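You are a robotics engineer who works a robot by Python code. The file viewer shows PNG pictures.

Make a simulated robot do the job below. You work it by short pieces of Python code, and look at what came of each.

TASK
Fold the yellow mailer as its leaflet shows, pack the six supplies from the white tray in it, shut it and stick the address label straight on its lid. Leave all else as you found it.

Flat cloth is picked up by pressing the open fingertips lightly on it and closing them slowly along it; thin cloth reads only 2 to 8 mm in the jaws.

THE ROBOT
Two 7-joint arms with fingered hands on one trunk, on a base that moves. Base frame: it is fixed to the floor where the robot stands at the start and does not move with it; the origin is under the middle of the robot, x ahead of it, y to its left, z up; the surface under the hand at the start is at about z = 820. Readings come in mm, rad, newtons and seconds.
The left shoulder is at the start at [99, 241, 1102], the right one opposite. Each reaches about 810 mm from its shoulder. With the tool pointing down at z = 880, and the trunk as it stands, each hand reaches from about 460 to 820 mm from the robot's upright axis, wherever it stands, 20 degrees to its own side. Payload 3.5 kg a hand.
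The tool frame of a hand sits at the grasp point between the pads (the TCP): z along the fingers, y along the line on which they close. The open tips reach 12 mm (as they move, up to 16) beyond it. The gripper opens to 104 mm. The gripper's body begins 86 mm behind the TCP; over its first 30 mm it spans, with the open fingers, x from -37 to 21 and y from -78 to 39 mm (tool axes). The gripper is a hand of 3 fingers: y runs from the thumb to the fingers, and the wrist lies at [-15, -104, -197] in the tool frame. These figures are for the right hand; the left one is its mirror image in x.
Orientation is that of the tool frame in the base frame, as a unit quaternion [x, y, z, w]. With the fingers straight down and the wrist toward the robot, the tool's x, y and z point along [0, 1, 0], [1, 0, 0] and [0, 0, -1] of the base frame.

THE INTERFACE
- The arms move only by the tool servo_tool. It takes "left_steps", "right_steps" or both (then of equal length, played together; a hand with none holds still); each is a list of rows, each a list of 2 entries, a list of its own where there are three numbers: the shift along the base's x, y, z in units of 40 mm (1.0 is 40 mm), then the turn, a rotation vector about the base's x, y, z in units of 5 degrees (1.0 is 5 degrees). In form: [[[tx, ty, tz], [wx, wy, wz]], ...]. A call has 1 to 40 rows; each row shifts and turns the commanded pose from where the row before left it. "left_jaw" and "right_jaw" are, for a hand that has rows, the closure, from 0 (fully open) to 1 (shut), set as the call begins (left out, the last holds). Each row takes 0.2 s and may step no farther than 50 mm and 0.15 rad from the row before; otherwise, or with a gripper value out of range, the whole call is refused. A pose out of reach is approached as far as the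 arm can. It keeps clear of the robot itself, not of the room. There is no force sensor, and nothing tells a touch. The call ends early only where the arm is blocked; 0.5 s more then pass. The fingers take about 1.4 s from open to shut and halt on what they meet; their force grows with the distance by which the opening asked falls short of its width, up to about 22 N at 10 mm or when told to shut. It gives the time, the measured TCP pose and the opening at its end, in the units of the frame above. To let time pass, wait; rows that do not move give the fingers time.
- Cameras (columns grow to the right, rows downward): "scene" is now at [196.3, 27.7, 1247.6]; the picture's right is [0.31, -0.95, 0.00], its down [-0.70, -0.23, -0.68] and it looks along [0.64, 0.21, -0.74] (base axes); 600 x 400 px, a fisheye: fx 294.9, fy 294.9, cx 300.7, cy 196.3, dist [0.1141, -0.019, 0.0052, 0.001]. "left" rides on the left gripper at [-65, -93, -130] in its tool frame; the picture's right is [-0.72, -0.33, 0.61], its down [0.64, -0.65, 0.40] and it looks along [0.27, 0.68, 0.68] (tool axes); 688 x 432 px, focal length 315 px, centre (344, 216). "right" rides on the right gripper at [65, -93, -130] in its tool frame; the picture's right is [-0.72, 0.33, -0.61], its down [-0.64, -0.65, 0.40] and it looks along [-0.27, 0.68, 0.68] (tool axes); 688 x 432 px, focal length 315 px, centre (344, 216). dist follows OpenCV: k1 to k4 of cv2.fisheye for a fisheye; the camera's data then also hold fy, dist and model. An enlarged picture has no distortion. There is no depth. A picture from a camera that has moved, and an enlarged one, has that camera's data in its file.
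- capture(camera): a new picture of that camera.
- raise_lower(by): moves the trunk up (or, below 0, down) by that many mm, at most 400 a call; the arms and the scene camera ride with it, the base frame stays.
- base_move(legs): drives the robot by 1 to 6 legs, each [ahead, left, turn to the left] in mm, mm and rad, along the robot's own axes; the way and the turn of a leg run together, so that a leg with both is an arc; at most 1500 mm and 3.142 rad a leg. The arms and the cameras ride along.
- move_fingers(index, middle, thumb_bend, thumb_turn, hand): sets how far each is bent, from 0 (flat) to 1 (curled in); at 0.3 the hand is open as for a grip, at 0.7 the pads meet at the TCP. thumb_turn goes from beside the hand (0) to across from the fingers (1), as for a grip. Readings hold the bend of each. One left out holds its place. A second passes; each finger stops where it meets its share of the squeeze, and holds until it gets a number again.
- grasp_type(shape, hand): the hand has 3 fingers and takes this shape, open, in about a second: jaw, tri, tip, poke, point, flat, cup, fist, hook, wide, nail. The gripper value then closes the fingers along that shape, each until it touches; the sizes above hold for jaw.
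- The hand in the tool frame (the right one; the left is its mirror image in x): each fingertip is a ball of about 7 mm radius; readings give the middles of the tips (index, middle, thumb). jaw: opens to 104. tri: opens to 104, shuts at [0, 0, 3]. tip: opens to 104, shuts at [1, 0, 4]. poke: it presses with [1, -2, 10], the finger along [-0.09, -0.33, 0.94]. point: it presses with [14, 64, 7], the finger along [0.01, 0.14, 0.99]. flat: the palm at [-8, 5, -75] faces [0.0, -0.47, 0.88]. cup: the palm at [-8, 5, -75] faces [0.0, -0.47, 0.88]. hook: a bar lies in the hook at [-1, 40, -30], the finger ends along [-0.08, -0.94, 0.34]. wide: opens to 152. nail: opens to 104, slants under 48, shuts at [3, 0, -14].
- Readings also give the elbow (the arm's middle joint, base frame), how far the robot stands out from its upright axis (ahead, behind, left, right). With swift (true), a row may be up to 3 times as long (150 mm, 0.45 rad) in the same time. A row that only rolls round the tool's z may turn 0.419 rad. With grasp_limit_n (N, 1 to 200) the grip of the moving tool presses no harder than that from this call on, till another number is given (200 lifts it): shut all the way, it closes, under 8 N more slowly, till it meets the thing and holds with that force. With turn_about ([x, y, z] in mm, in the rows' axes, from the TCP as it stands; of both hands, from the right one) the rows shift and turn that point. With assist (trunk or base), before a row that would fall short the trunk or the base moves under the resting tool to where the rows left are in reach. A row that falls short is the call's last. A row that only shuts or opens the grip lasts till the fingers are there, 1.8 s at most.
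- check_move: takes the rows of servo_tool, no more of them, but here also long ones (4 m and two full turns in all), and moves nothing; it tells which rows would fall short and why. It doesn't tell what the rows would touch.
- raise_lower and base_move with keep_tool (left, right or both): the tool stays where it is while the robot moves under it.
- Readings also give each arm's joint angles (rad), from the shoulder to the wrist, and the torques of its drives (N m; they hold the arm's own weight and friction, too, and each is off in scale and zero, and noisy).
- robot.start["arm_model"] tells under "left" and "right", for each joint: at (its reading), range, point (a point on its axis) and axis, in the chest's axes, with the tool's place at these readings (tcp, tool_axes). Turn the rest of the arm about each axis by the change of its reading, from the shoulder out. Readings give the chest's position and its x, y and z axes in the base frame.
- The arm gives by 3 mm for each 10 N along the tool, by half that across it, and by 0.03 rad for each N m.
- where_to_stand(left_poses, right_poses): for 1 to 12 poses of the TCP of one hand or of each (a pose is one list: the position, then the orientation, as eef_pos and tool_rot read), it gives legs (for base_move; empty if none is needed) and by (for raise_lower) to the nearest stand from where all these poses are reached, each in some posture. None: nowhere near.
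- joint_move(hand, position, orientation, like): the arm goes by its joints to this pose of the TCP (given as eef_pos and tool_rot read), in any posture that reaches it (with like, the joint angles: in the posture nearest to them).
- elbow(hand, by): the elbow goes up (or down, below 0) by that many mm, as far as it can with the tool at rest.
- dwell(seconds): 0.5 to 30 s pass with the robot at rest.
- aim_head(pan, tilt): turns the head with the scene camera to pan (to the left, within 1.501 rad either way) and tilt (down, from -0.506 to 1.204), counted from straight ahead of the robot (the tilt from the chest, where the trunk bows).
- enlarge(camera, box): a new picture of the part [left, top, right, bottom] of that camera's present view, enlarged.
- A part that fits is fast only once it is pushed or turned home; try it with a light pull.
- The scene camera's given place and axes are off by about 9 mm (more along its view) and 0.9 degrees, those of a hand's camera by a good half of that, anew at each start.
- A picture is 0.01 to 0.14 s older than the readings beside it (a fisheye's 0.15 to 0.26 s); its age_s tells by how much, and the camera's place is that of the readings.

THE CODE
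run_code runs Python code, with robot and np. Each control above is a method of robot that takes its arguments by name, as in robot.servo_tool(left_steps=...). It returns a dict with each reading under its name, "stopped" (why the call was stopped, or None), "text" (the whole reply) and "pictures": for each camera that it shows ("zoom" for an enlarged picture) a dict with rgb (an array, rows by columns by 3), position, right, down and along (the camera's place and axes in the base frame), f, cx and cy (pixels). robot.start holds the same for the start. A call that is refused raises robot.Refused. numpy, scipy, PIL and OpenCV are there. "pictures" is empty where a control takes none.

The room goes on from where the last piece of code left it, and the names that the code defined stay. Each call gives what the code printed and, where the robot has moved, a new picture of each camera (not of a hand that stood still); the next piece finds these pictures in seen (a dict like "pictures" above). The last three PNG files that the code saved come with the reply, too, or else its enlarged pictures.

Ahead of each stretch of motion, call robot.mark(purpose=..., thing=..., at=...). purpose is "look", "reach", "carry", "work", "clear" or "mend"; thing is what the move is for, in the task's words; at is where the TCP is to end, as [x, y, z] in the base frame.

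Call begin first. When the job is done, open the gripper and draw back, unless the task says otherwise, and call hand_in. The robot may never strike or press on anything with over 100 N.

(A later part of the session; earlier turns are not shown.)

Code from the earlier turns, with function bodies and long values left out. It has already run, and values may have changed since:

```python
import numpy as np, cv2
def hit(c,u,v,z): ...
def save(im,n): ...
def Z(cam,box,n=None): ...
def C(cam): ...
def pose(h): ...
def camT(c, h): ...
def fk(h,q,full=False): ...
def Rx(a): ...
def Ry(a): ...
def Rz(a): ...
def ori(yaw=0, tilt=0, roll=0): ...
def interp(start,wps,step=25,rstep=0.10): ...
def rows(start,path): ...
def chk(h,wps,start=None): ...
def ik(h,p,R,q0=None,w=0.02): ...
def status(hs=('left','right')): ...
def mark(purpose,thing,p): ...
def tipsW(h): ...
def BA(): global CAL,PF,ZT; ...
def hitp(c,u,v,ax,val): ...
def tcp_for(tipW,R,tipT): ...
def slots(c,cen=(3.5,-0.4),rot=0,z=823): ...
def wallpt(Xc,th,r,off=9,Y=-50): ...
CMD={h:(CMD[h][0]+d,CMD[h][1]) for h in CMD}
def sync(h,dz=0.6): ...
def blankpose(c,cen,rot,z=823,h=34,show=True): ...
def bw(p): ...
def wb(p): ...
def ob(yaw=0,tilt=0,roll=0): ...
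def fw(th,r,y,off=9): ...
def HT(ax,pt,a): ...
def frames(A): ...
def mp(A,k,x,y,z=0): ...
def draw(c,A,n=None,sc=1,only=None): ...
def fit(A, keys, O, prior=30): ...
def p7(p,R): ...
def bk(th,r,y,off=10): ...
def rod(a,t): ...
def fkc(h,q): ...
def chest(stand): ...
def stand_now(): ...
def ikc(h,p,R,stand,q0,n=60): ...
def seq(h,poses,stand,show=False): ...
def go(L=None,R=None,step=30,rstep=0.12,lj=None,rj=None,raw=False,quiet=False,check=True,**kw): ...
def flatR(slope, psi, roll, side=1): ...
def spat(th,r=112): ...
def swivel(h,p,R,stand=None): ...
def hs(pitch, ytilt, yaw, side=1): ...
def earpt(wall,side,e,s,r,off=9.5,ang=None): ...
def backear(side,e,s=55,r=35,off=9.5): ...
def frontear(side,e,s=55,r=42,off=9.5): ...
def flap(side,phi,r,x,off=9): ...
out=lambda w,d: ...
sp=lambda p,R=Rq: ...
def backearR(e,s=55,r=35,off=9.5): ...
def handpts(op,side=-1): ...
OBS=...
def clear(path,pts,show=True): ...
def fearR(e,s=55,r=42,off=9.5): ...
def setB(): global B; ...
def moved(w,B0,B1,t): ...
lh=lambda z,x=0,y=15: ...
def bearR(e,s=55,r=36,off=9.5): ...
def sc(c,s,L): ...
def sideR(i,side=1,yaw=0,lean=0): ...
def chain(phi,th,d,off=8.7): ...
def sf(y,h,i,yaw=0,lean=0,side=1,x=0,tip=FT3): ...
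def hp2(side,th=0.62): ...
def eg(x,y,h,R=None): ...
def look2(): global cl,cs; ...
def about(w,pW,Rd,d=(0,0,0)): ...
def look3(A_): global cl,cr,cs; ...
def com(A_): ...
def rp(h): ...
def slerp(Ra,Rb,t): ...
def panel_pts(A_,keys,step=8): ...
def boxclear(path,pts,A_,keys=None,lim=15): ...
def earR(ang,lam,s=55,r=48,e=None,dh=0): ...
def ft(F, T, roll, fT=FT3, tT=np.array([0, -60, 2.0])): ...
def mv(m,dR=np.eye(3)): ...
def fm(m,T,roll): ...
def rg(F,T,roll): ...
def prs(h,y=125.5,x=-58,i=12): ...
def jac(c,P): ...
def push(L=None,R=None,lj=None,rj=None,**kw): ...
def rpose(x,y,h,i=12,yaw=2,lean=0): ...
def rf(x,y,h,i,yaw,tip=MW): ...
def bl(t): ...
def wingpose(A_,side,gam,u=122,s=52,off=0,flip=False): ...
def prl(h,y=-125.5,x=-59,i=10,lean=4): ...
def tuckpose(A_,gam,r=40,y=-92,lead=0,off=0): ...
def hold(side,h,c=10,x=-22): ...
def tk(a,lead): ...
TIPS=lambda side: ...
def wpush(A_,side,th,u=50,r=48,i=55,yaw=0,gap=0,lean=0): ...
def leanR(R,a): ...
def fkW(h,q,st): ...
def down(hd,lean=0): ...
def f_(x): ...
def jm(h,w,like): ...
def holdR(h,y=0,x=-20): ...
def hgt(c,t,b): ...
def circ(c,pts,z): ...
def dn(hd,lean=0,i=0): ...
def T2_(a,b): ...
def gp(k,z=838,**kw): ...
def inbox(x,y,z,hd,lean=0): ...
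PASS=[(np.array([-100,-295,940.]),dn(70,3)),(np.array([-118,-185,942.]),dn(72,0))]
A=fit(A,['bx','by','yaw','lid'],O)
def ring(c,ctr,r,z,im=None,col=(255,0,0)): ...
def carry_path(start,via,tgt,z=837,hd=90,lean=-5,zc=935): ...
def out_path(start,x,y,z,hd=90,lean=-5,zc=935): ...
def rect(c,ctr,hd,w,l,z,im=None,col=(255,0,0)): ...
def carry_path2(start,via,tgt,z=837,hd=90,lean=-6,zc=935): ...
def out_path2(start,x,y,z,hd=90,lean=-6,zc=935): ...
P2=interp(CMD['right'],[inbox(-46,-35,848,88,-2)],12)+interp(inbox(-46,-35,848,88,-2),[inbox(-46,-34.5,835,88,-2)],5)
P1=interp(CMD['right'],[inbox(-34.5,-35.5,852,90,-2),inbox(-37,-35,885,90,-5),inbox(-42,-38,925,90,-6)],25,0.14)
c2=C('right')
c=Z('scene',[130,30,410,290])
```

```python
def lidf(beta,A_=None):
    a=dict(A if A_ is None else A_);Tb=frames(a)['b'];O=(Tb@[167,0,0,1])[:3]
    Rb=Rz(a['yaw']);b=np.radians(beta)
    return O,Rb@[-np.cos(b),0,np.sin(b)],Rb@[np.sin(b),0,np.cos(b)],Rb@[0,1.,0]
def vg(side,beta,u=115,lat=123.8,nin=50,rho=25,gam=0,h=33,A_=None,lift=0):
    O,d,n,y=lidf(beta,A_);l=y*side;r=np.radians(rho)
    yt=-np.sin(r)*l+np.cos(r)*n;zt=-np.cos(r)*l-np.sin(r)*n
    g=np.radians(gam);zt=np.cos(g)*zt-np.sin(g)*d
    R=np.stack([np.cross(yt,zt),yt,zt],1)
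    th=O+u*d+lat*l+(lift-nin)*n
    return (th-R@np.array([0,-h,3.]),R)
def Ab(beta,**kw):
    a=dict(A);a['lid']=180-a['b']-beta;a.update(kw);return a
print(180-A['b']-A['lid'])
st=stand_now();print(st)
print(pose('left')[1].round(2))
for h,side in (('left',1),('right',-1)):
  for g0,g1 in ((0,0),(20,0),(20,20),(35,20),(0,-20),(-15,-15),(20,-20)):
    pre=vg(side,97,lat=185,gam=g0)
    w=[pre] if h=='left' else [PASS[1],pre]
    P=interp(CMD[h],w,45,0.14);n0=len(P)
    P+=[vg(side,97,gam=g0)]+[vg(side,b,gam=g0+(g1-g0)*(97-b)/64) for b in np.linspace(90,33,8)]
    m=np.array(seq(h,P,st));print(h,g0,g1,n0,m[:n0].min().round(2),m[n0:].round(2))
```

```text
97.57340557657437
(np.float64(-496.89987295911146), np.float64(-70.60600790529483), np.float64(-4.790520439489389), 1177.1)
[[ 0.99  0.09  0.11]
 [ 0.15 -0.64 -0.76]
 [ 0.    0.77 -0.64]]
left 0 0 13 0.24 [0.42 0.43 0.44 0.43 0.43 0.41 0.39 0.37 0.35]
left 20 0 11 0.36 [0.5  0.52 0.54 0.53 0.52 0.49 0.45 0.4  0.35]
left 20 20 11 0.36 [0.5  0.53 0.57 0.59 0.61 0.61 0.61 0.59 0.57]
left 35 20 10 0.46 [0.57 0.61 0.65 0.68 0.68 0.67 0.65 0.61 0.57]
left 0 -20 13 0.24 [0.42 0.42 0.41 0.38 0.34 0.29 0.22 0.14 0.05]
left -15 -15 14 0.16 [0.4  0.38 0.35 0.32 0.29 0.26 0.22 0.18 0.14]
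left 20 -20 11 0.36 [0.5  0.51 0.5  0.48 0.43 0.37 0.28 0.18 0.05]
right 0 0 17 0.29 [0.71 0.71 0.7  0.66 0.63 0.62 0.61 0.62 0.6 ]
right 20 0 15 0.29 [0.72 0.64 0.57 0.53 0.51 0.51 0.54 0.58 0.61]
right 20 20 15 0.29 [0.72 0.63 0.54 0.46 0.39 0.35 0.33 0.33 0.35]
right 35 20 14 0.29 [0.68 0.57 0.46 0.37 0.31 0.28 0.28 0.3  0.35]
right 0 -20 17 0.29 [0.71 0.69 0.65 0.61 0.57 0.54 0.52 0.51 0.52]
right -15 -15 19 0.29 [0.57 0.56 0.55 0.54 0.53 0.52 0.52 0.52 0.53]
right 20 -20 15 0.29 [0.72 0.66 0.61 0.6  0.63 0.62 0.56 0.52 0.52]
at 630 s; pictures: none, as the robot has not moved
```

```python
b0=97.6
preL=vg(1,b0,lat=182,gam=20,lift=3);preR=vg(-1,b0,lat=182,gam=10,lift=3)
print(wb(CMD['left'][0]),wb(preL[0]),wb(preR[0]))
PL=interp(CMD['left'],[(0.5*(CMD['left'][0]+preL[0])+[3,14,0],slerp(CMD['left'][1],preL[1],0.5)),preL],45,0.14)
midR=(np.array([-95,-235,965.]),slerp(PASS[1][1],preR[1],0.35))
PR=interp(CMD['right'],[(np.array([-100,-110,938.]),dn(74,-4)),(np.array([-116,-180,948.]),slerp(PASS[1][1],preR[1],0.1)),midR,(preR[0]+[-25,-22,-8],slerp(PASS[1][1],preR[1],0.8)),preR],45,0.14)
boxclear(PL,handpts(52,1),A,lim=30);clear(PL,handpts(52,1));print(np.round(seq('left',PL,st),2))
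boxclear(PR,handpts(52,-1),A,lim=30);clear(PR,handpts(52,-1));print(np.round(seq('right',PR,st),2))
for b in (97,70,50,33):
    a=Ab(b,wL=96,wR=96)
    for side,g in ((1,20),(-1,10)):
        P=[vg(side,b,gam=g)];pts=handpts(52,side)
        boxclear(P,pts,a,lim=12)
        boxclear(P,{k:v for k,v in pts.items() if k not in('idx','mid','th')},a,lim=20);clear(P,pts)
print(OBS)
```

```text
[ 69.68 186.03 984.33] [  82.91  170.61 1021.61] [  82.9  -170.73 1021.1 ]
12 {'lid': (24, 'idx', 11), 'wL': (17, 'idx', 0)}
{}
[0.51 0.51 0.5  0.49 0.48 0.46 0.45 0.44 0.42 0.4  0.38 0.35]
17 {'lid': (25, 'idx', 16), 'feR': (25, 'th', 1), 'oR': (23, 'th', 1), 'sR': (20, 'th', 1), 'iR': (20, 'th', 1), 'wR': (5, 'idx', 9)}
{}
[0.45 0.4  0.36 0.34 0.38 0.43 0.48 0.53 0.6  0.66 0.71 0.75 0.77 0.78 0.8  0.79 0.77]
1 {'lid': (0, 'idx', 0), 'wL': (0, 'th', 0)}
1 {'lid': (17, 'pip', 0), 'wL': (16, 'ip', 0)}
{}
1 {'lid': (0, 'idx', 0), 'wR': (0, 'th', 0)}
1 {'lid': (19, 'pip', 0), 'wR': (16, 'ip', 0)}
{}
1 {'lid': (0, 'idx', 0), 'wL': (0, 'th', 0)}
1 {'lid': (17, 'pip', 0), 'wL': (16, 'ip', 0)}
{}
1 {'lid': (0, 'idx', 0), 'wR': (0, 'th', 0)}
1 {'lid': (19, 'pip', 0), 'wR': (16, 'ip', 0)}
{}
1 {'lid': (0, 'idx', 0), 'wL': (0, 'th', 0)}
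1 {'lid': (17, 'pip', 0), 'wL': (16, 'ip', 0)}
{}
1 {'lid': (0, 'idx', 0), 'wR': (0, 'th', 0)}
1 {'lid': (19, 'pip', 0), 'wR': (16, 'ip', 0)}
{}
1 {'lid': (0, 'idx', 0), 'sL': (9, 'th', 0), 'iL': (9, 'th', 0), 'wL': (0, 'th', 0)}
1 {'lid': (17, 'pip', 0), 'oL': (18, 'ip', 0), 'sL': (18, 'ip', 0), 'wL': (16, 'ip', 0)}
{}
1 {'lid': (0, 'idx', 0), 'sR': (9, 'th', 0), 'iR': (9, 'th', 0), 'wR': (0, 'th', 0)}
1 {'lid': (19, 'pip', 0), 'oR': (17, 'ip', 0), 'sR': (17, 'ip', 0), 'iR': (19, 'ip', 0), 'wR': (16, 'ip', 0)}
{}
{'label': ([106, -330, 894], [222, -250, 902]), 'disp': ([130, -350, 820], [250, -228, 900]), 'table': ([-193, -700, 795], [500, 900, 820]), 'tray': ([-115, -665, 820], [205, -395, 845]), 'items': ([-100, -640, 820], [180, -410, 866]), 'red': ([-160, 396, 820], [260, 700, 876])}
at 630 s; pictures: none, as the robot has not moved
```

```python
sl=lambda t:slerp(PASS[1][1],preR[1],t)
PR=interp(CMD['right'],[(np.array([-100,-110,938.]),dn(74,-4)),(np.array([-116,-180,948.]),sl(0.1)),(np.array([-98,-248,968.]),sl(0.35)),(np.array([-48,-268,998.]),sl(0.7)),(preR[0]+[-8,-20,-4],sl(0.92)),preR],45,0.145)
boxclear(PR,handpts(52,-1),A,lim=30);clear(PR,handpts(52,-1));print(np.round(seq('right',PR,st),2))
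PL=[CMD['left']]*(len(PR)-len(PL))+PL
mark('reach','mailer lid and wings',vg(-1,b0,gam=10)[0])
go(L=PL,R=PR,raw=True,lj=0.5,rj=1-52/152,grasp_limit_n=200)
c=Z('scene',[130,30,410,290]);draw(c,A,'a.png',1)
draw(C('left'),A,'b.png');draw(C('right'),A,'c.png');
```

```text
17 {'lid': (25, 'idx', 16), 'feR': (25, 'th', 1), 'oR': (23, 'th', 1), 'sR': (20, 'th', 1), 'iR': (20, 'th', 1), 'wR': (12, 'mcpm', 5)}
{}
[0.45 0.4  0.36 0.34 0.38 0.43 0.48 0.53 0.59 0.65 0.7  0.74 0.73 0.75 0.78 0.82 0.77]
left p [86.1, 106.6, 1022.3] err [0.8, -1.0, 0.7] [-0.3, 0.0, 0.2] w 50.9 bend [0.5, 0.5, 0.51, 1.0]
   tipsW [[108.4, 81.4, 1023.5], [109.7, 86.2, 1006.6], [58.1, 126.2, 1025.6]] tipsT [[-6.4, 32.8, 3.6], [11.3, 32.8, 4.1], [-0.1, -34.2, 2.8]]
   q [1.3, 0.62, -0.84, 0.69, 2.26, -1.6, -0.07] tq [9.49, 1.99, 5.08, 3.64, 0.66, 0.16, -0.03] elb [-147.0, 304.0, 1084.0]
right p [-1.4, -223.7, 1021.5] err [-1.3, -0.8, 0.4] [0.4, 0.0, 0.4] w 51.2 bend [0.51, 0.5, 0.5, 1.0]
   tipsW [[29.7, -213.5, 1023.3], [28.7, -214.9, 1006.1], [-35.5, -227.8, 1024.7]] tipsT [[6.1, 32.1, 3.3], [-11.2, 32.9, 4.1], [-0.6, -34.4, 2.7]]
   q [1.04, 1.0, -1.09, 1.73, 2.57, -0.56, 0.18] tq [10.41, 4.42, 6.26, 2.42, 0.43, 0.22, -0.04] elb [-313.0, -567.0, 1066.0]
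at 634 s; pictures: scene, right, left, a.png, b.png, c.png
```

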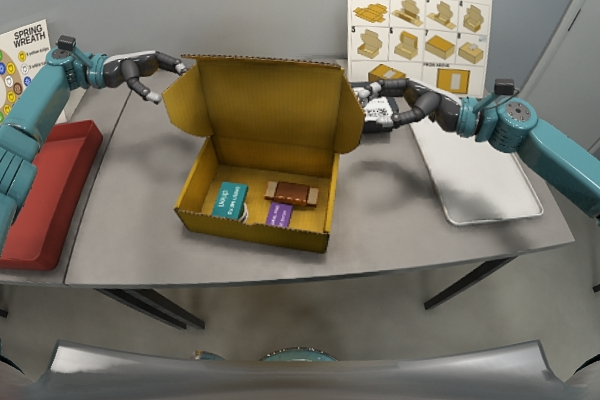

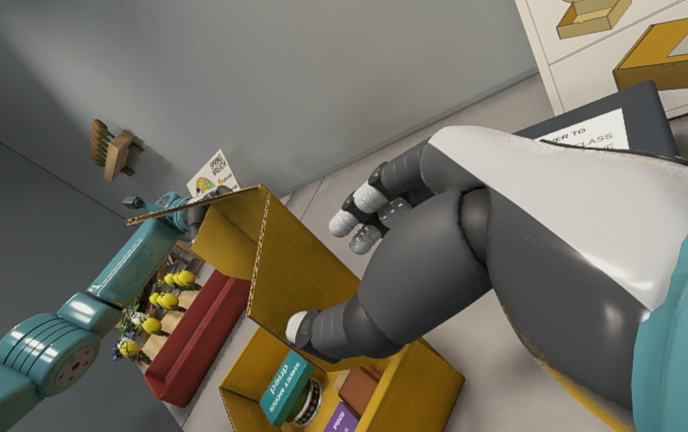

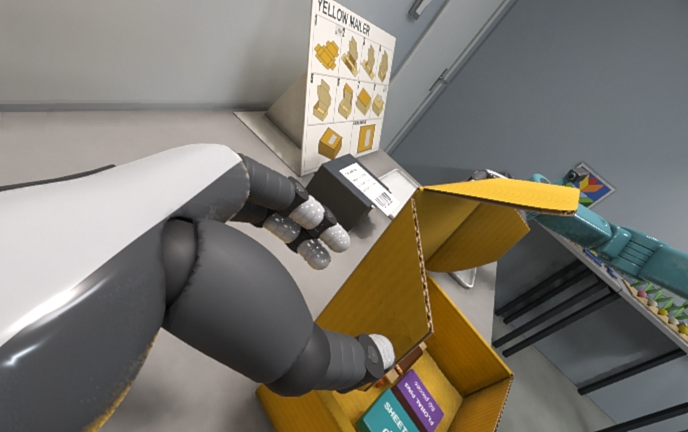

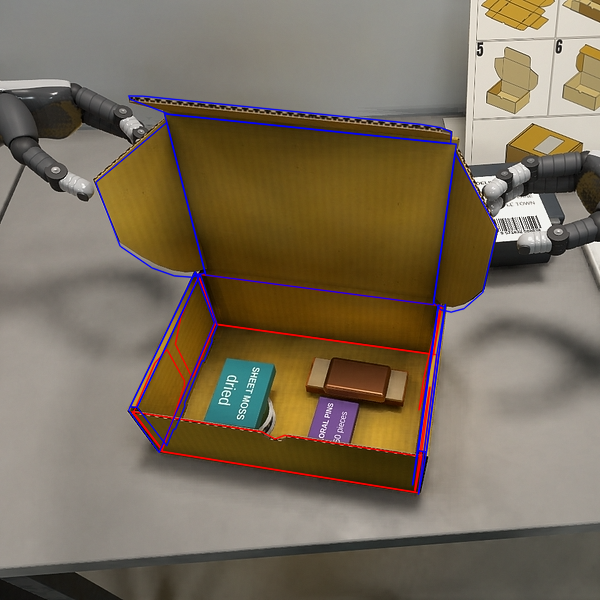

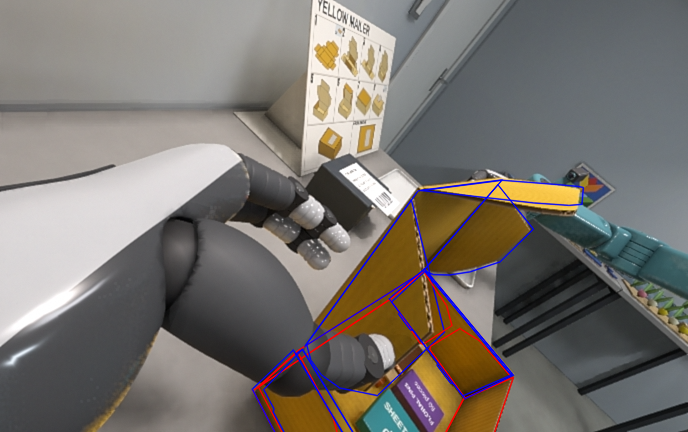

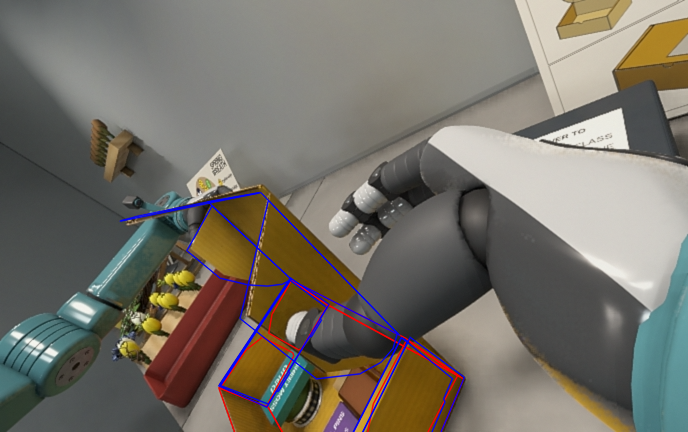

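```python
cl=C('left');cr=C('right')
O=[(cr,270,192,'wR',324,-119.5),(cr,247,315,'wR',300,-193),(cr,465,379,'oR',85.5,-131.5),(cr,220,386,'oL',-85.5,215),(cr,192,248,'wL',300,193),
(cl,413,197,'wL',324,119.5),(cl,433,332,'wL',300,193),(cl,529,227,'wR',300,-193),(cl,513,376,'oR',-85.5,-215),(cl,256,391,'oL',85.5,131.5),
(c,421,492,'oR',-85.5,-131.5),(c,428,456,'oR',-85.5,-215),(c,158,452,'oL',-85.5,131.5),(c,127,409,'oL',-85.5,215),(c,274,438,'f',-157,0),(c,93,177,'wL',300,193),(c,499,229,'wR',300,-193)]
A2=fit(A,['bx','by','yaw','lid','wL','wR'],O)
zl=Z('left',[360,160,600,360],'b.png');zr=Z('right',[110,150,350,350],'c.png')
draw(zl,A2,'b.png');draw(zr,A2,'c.png');
```

```text
{'bx': np.float64(-37.1), 'by': np.float64(-37.1), 'yaw': np.float64(-14.4), 'lid': np.float64(-8.2), 'wL': np.float64(52.8), 'wR': np.float64(55.6)} res [-0.3, 6.9, -1.8, -0.3, -0.2, -2.5, -1.1, -0.2, -3.1, -0.2, -2.6, 2.2, 0.1, -3.0, 2.7, 0.1, 0.0, -1.5, -3.8, -2.1, -2.1, 1.5, -1.6, -0.6, 1.7, 0.3, 2.1, 1.1, 1.7, 0.5, -1.0, 1.7, 1.9, -1.8]
at 634 s; pictures: b.png, c.png
```

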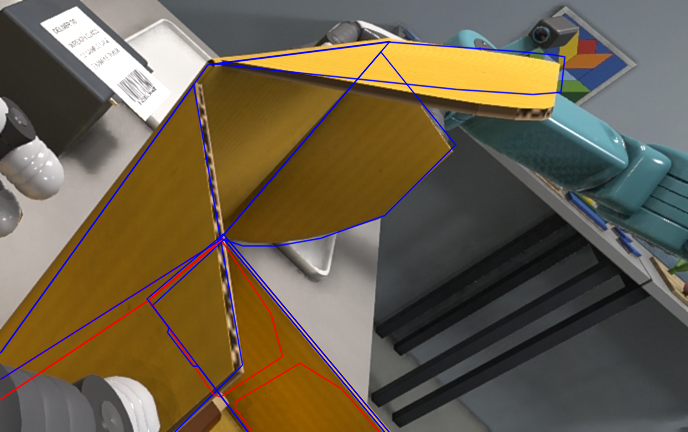

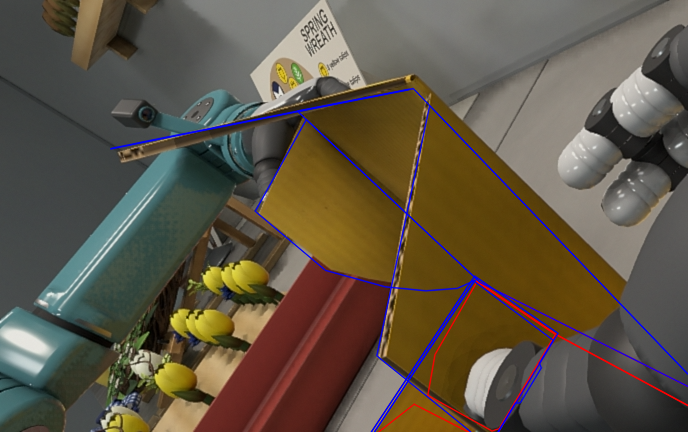

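```python
A=A2;setB()
def vpath(side,g,items): return [vg(side,b,gam=g,lat=lat,lift=lf) for b,lat,lf in items]
it=[(97.6,168,3),(97.6,156,3),(97.6,146,3),(97.4,137,2.5),(96.5,130,2),(94,125.5,1),(90,123.8,0),(85,123.8,0),(80,123.8,0),(75,123.8,0),(70,123.8,0)]
mark('work','mailer lid and wings',vg(-1,33,gam=10)[0])
go(L=vpath(1,20,it),R=vpath(-1,10,it),raw=True)
a=Ab(70,wL=96,wR=96)
c=Z('scene',[130,30,410,290]);draw(c,a,'a.png',2)
cl=C('left');cr=C('right');draw(cl,a,'b.png');draw(cr,a,'c.png');
```

```text
left p [16.9, 63.9, 1006.9] err [1.1, -1.5, -0.2] [0.3, -0.2, -0.0] w 51.9 bend [0.5, 0.5, 0.5, 1.0]
   tipsW [[36.5, 38.9, 1020.5], [44.5, 42.5, 1005.8], [-9.6, 81.7, 996.4]] tipsT [[-5.8, 33.9, 3.7], [11.3, 32.8, 4.1], [-1.7, -33.4, 3.5]]
   q [0.88, 0.84, -0.64, 1.45, 2.33, -1.15, -0.32] tq [7.42, 2.82, 5.84, 3.5, 0.53, 0.0, 0.05] elb [-226.0, 365.0, 1029.0]
right p [-41.5, -152.5, 1006.6] err [-1.7, 0.1, -0.0] [-0.2, 0.2, 0.4] w 51.8 bend [0.5, 0.5, 0.5, 1.0]
   tipsW [[-12.6, -141.1, 1021.5], [-7.4, -144.7, 1005.3], [-72.6, -156.5, 995.8]] tipsT [[6.1, 33.8, 3.0], [-11.2, 32.9, 4.1], [0.2, -33.1, 2.9]]
   q [0.82, 0.91, -0.96, 1.97, 2.23, -0.3, -0.07] tq [8.85, 3.93, 5.5, 2.91, 0.26, 0.07, -0.09] elb [-324.0, -548.0, 1024.0]
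at 637 s; pictures: scene, right, left, a.png, b.png, c.png
```

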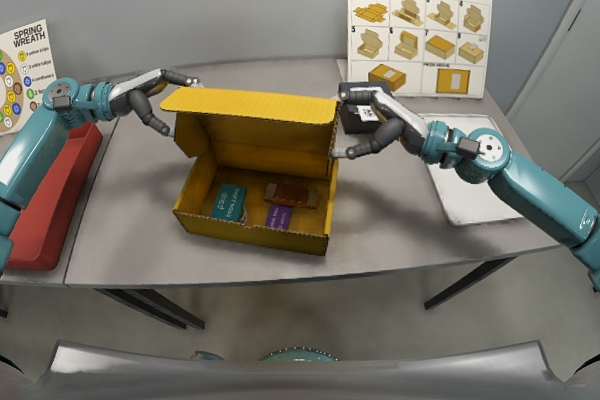

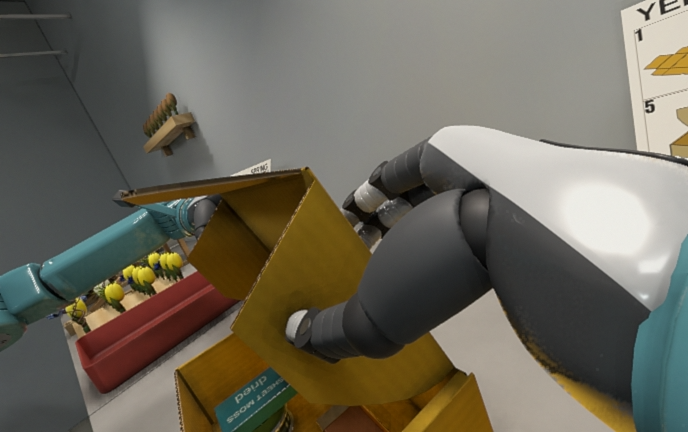

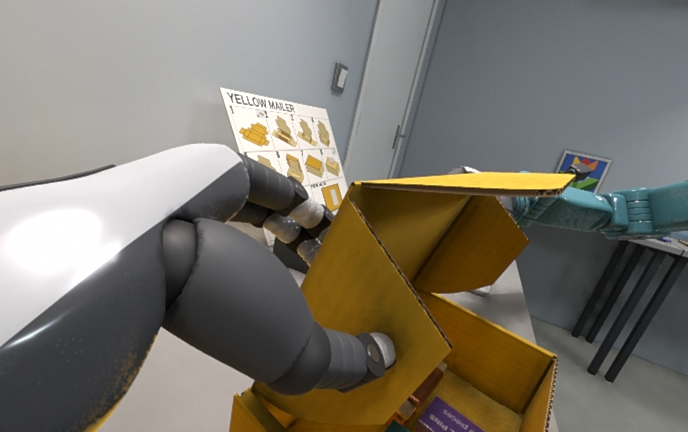

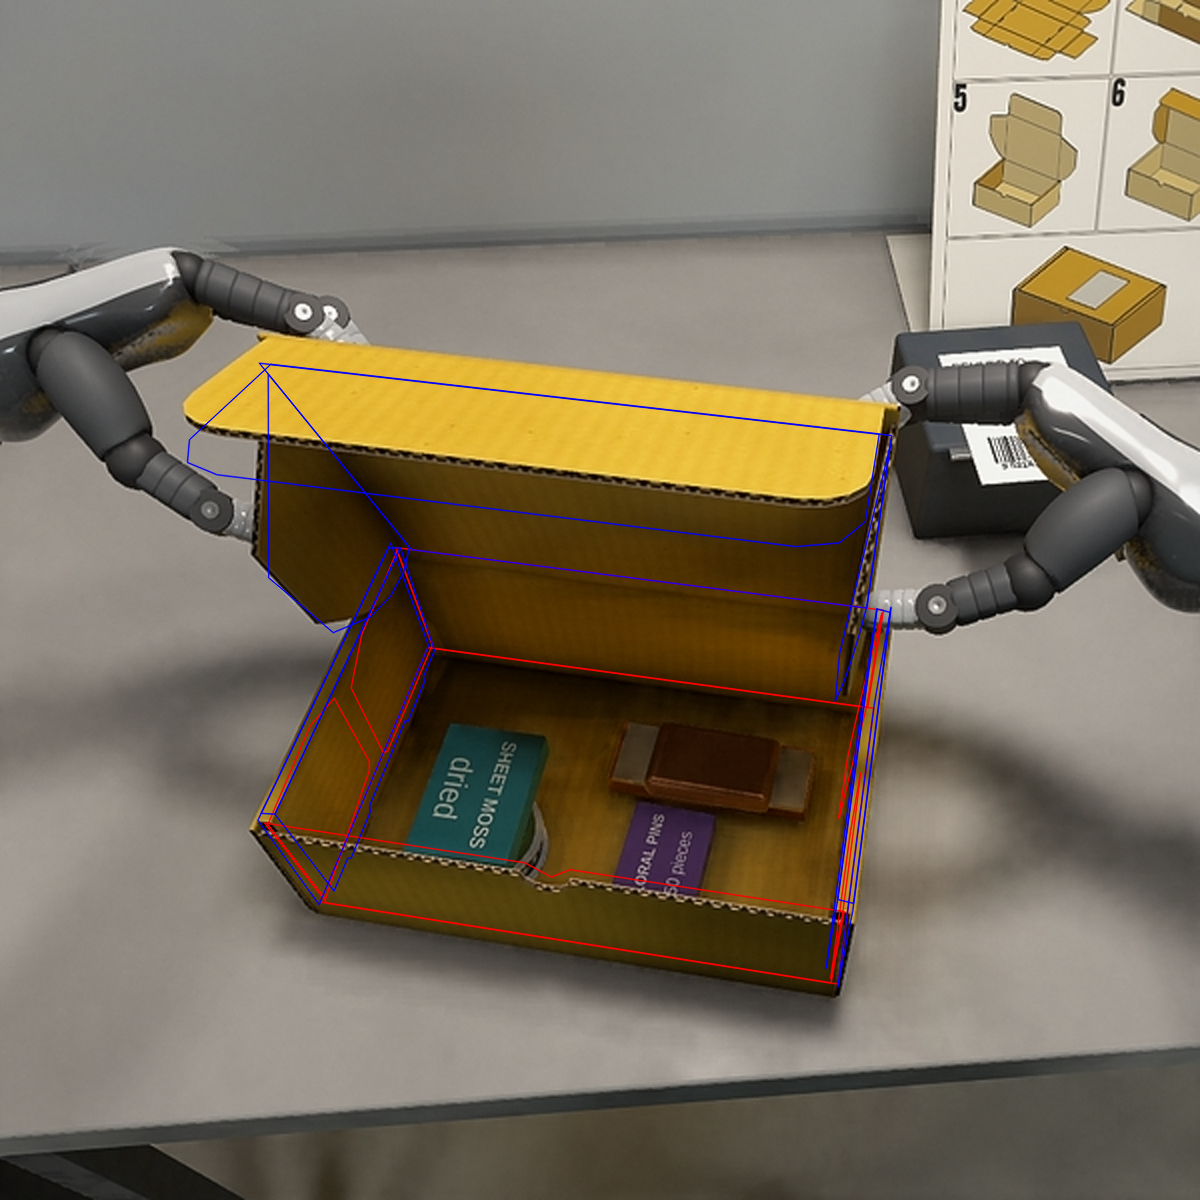

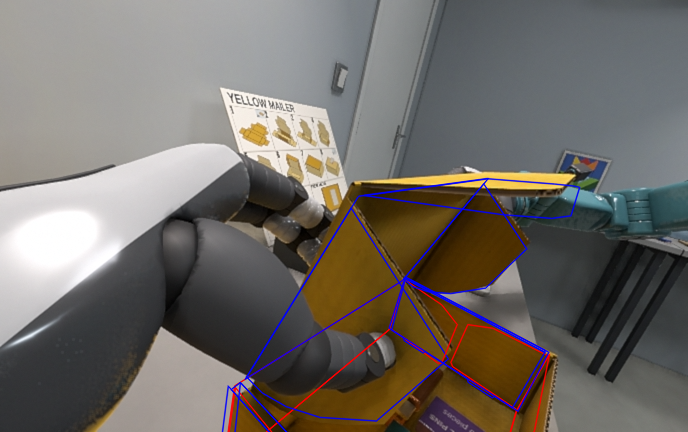

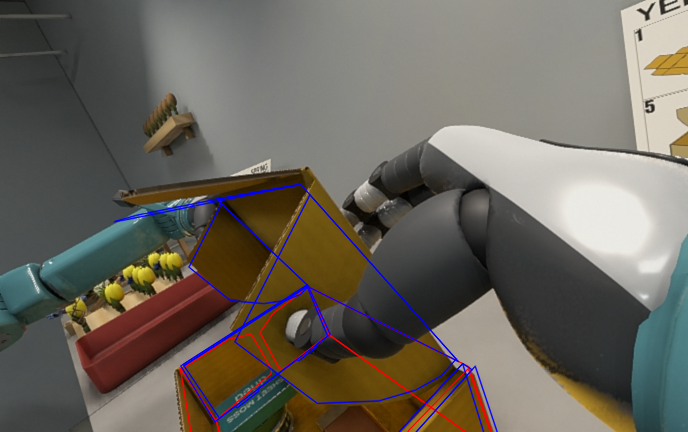

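```python
O=[(cr,313,180,'wR',324,-119.5),(cr,232,329,'wR',300,-193),(cr,175,371,'oL',-85.5,215),(cr,190,256,'wL',300,193),(cr,473,373,'oR',85.5,-215),(cr,306,168,'lid',331,-119.5),
(cl,351,198,'wL',324,119.5),(cl,451,348,'wL',300,193),(cl,529,241,'wR',300,-193),(cl,557,357,'oR',-85.5,-215),(cl,233,396,'oL',85.5,215),(cl,356,183,'lid',331,119.5),
(c,838/2,995/2,'oR',-85.5,-131.5),(c,852/2,924/2,'oR',-85.5,-215),(c,316/2,911/2,'oL',-85.5,131.5),(c,250/2,828/2,'oL',-85.5,215),(c,545/2,888/2,'f',-157,0),(c,254/2,553/2,'wL',300,193),(c,260/2,337/2,'lid',331,119.5),(c,897/2,409/2,'lid',331,-119.5),(c,222/2,429/2,'tuck',409,95),(c,812/2,501/2,'tuck',409,-95)]
a=fit(Ab(73,wL=96,wR=96),['bx','by','yaw','lid','wL','wR','tuck','pitch'],O)
draw(c,a,'a.png',2)
zl=Z('left',[200,300,400,432]);zr=Z('right',[330,300,530,432])
save(zl['rgb'],'b.png');save(zr['rgb'],'c.png')
print(180-a['b']-a['lid'])
```

```text
{'bx': np.float64(-41.9), 'by': np.float64(-36.6), 'yaw': np.float64(-14.2), 'lid': np.float64(14.8), 'wL': np.float64(92.6), 'wR': np.float64(92.2), 'tuck': np.float64(55.9), 'pitch': np.float64(-0.8)} res [1.7, 2.7, -0.5, -0.1, 0.7, -0.1, -4.6, 3.4, -2.7, -2.3, 0.2, 3.5, -3.8, -2.1, -0.5, -2.5, 0.7, -1.5, -2.6, -1.0, 1.5, -5.5, -2.3, 0.3, 0.2, 0.9, 0.6, 0.2, 0.9, 2.0, 2.6, 3.0, 2.6, 1.2, -0.9, 3.3, 0.6, 4.1, -0.4, 3.4, -4.7, 0.6, -4.2, -0.4]
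74.76462278478024
at 637 s; pictures: a.png, b.png, c.png
```

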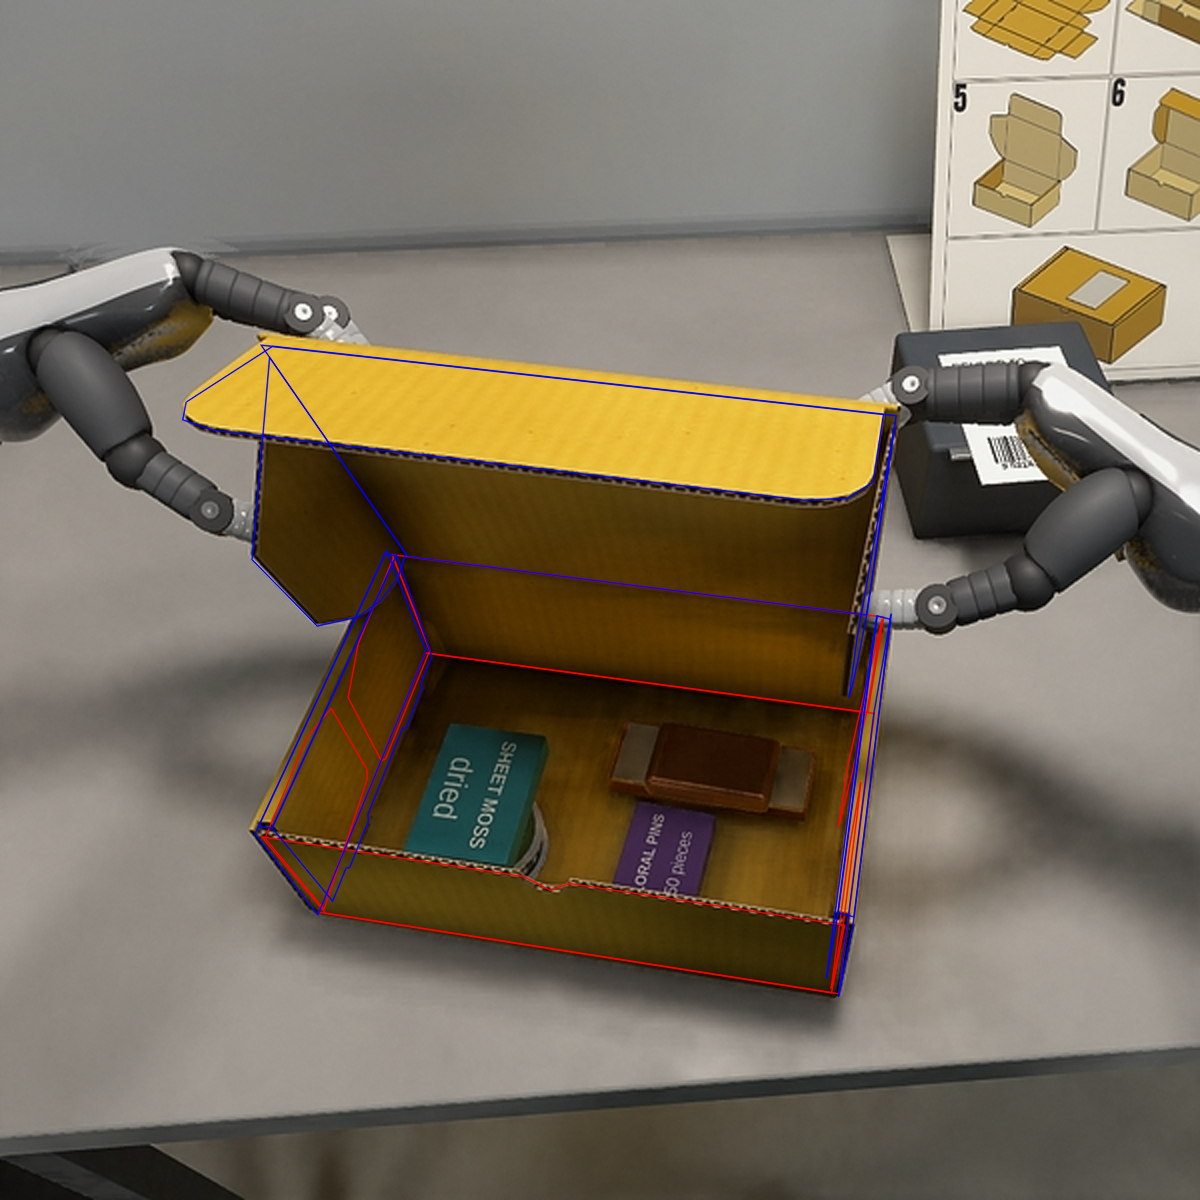

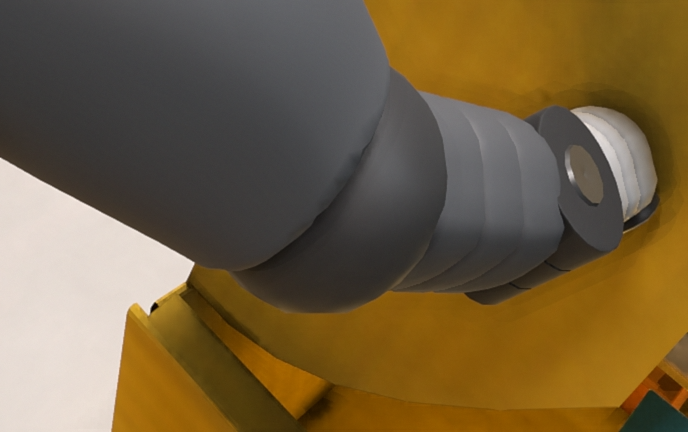

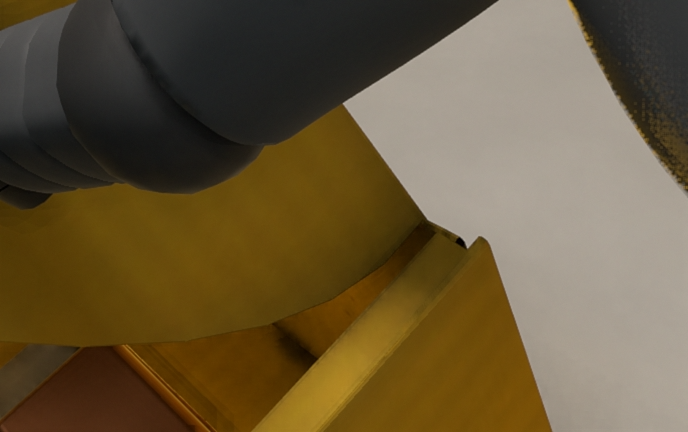

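```python
A.update({k:a[k] for k in ('bx','by','yaw','lid','wL','wR','tuck')});setB()
def lidco(p,beta):
    O,d,n,y=lidf(beta);v=p-O;return np.array([v@d,v@y,v@n]).round(1)
for h in ('left','right'): print([lidco(np.array(t),74.8) for t in tipsW(h)])
def vpath(side,g,items): return [vg(side,b,gam=g,lat=lat,u=u) for b,lat,u in items]
it=[(71,122.3,112),(67,121.6,110),(63,121.5,108),(59,121.5,106),(55,121.5,104)]
go(L=vpath(1,20,it),R=vpath(-1,10,it),raw=True)
a=Ab(57.4,wL=95,wR=95)
c=Z('scene',[130,30,410,290]);draw(c,a,'a.png',2)
cl=C('left');cr=C('right');draw(cl,a,'b.png');draw(cr,a,'c.png');
```

```text
[array([118.7,  92.4,   5.5]), array([102.7,  97.9,   8.2]), array([109.9, 122.6, -54.2])]
[array([120.6, -94.1,   2.5]), array([103.4, -96.3,   3.9]), array([ 110. , -123.8,  -56.8])]
left p [-8.9, 68.8, 980.8] err [-1.4, 0.5, 1.1] [-0.2, 0.1, -0.3] w 51.8 bend [0.5, 0.5, 0.5, 1.0]
   tipsW [[6.4, 44.8, 999.9], [17.9, 47.6, 988.0], [-29.5, 87.0, 960.5]] tipsT [[-5.5, 33.5, 4.2], [11.3, 32.8, 4.1], [1.7, -34.1, 2.8]]
   q [0.66, 0.86, -0.5, 1.56, 2.37, -1.09, -0.64] tq [5.94, 3.82, 5.85, 3.49, 0.48, -0.03, -0.02] elb [-261.0, 372.0, 1004.0]
right p [-61.6, -144.7, 979.3] err [-0.3, 0.7, -0.0] [-0.1, 0.0, 0.4] w 52.0 bend [0.5, 0.5, 0.5, 1.0]
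   tipsW [[-37.9, -131.2, 998.8], [-28.3, -136.6, 986.3], [-89.9, -149.9, 961.0]] tipsT [[5.5, 32.7, 4.5], [-11.2, 32.9, 4.1], [0.6, -34.0, 2.8]]
   q [0.58, 0.84, -0.79, 2.0, 2.23, -0.32, -0.46] tq [7.87, 3.81, 4.81, 3.47, 0.16, 0.04, -0.07] elb [-350.0, -532.0, 982.0]
at 638 s; pictures: scene, right, left, a.png, b.png, c.png
```

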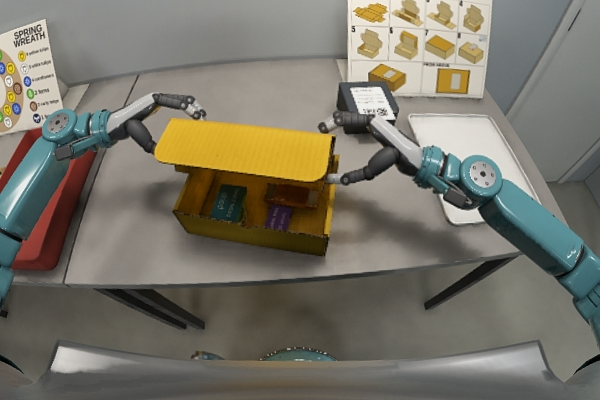

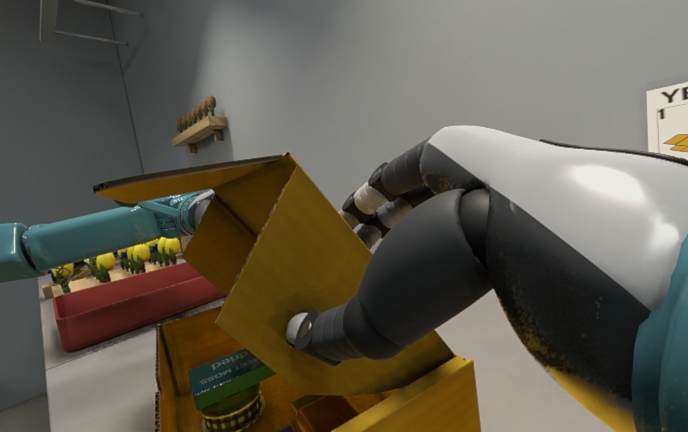

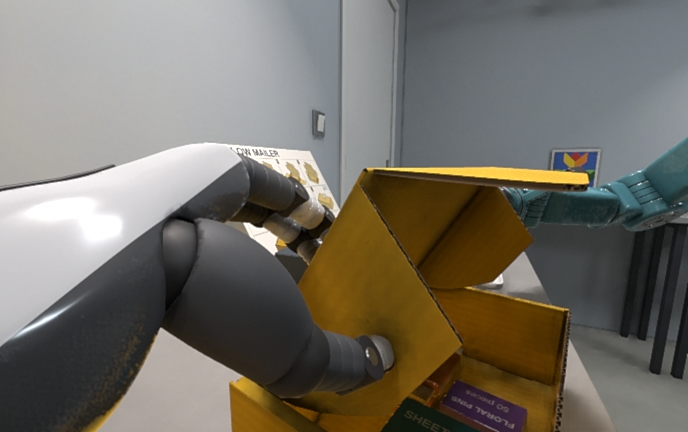

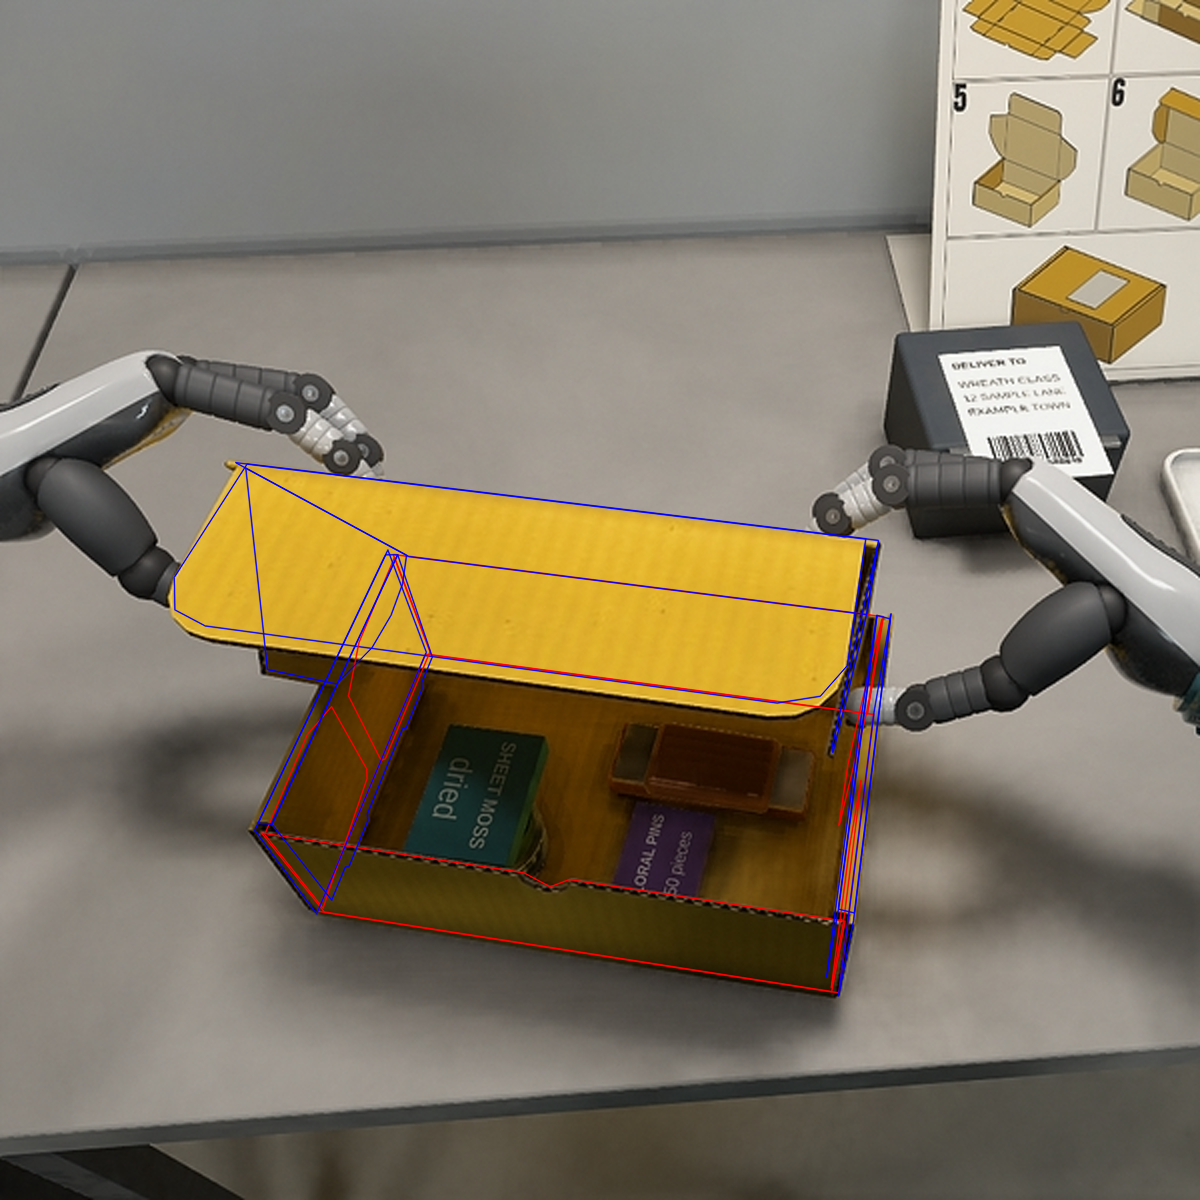

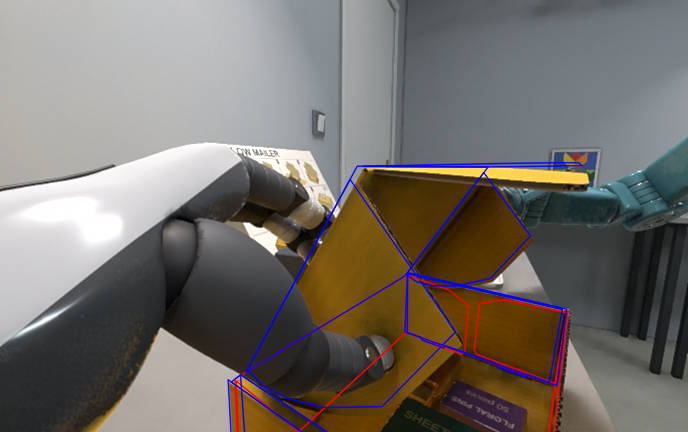

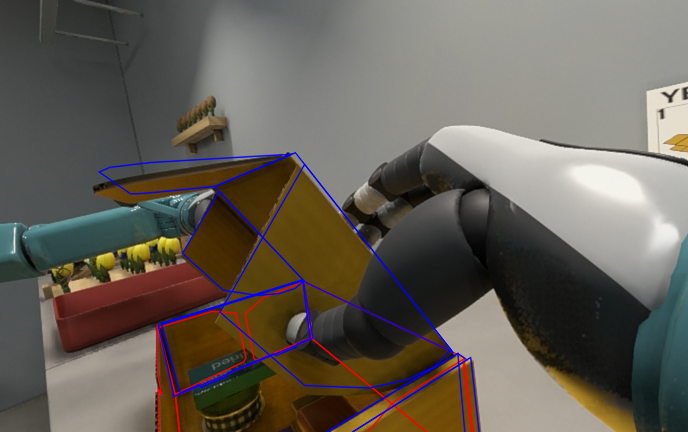

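```python
def vg2(side,b,u,rho,g,lift=0):
    r=np.radians(rho);return vg(side,b,u=u,lat=93.6+66*np.sin(r),nin=66*np.cos(r)-9.8,rho=rho,gam=g,lift=lift)
it=[(51,102.5,25),(47,101,25),(43,100,25),(40,100,30),(37,100,35),(34.5,100,40),(32.5,100,42)]
PL=[vg2(1,b,u,r,20) for b,u,r in it];PR=[vg2(-1,b,u,r,10) for b,u,r in it]
print(np.round(seq('left',PL,st),2),np.round(seq('right',PR,st),2))
go(L=PL,R=PR,raw=True)
a=Ab(34,wL=89,wR=89)
c=Z('scene',[130,30,410,290]);draw(c,a,'a.png',2)
cl=C('left');cr=C('right');draw(cl,a,'b.png');draw(cr,a,'c.png');
```

```text
[0.64 0.61 0.6  0.58 0.56 0.55 0.55] [0.51 0.51 0.52 0.53 0.54 0.54 0.54]
left p [-22.0, 78.8, 948.9] err [-0.6, -0.9, 0.9] [-0.2, 0.1, -0.2] w 51.6 bend [0.5, 0.5, 0.5, 1.0]
   tipsW [[-20.8, 50.9, 968.7], [-4.9, 51.8, 963.1], [-30.3, 101.1, 926.1]] tipsT [[-5.5, 33.5, 4.2], [11.3, 32.8, 4.1], [-0.4, -32.8, 3.2]]
   q [0.68, 0.82, -0.48, 1.52, 2.26, -1.29, -1.06] tq [5.8, 4.11, 6.25, 3.73, 0.41, 0.12, 0.04] elb [-257.0, 365.0, 1003.0]
right p [-79.1, -148.6, 947.2] err [-0.2, 0.2, -0.6] [-0.2, 0.2, 0.4] w 52.6 bend [0.5, 0.5, 0.5, 1.0]
   tipsW [[-65.3, -124.2, 968.5], [-51.8, -131.0, 960.2], [-98.4, -165.1, 924.5]] tipsT [[6.0, 34.4, 4.2], [-11.2, 32.9, 4.1], [0.6, -34.0, 2.8]]
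   q [0.64, 0.83, -0.78, 1.97, 2.04, -0.58, -0.67] tq [7.45, 4.1, 4.82, 2.99, 0.37, 0.04, 0.01] elb [-342.0, -529.0, 991.0]
at 640 s; pictures: scene, right, left, a.png, b.png, c.png
```

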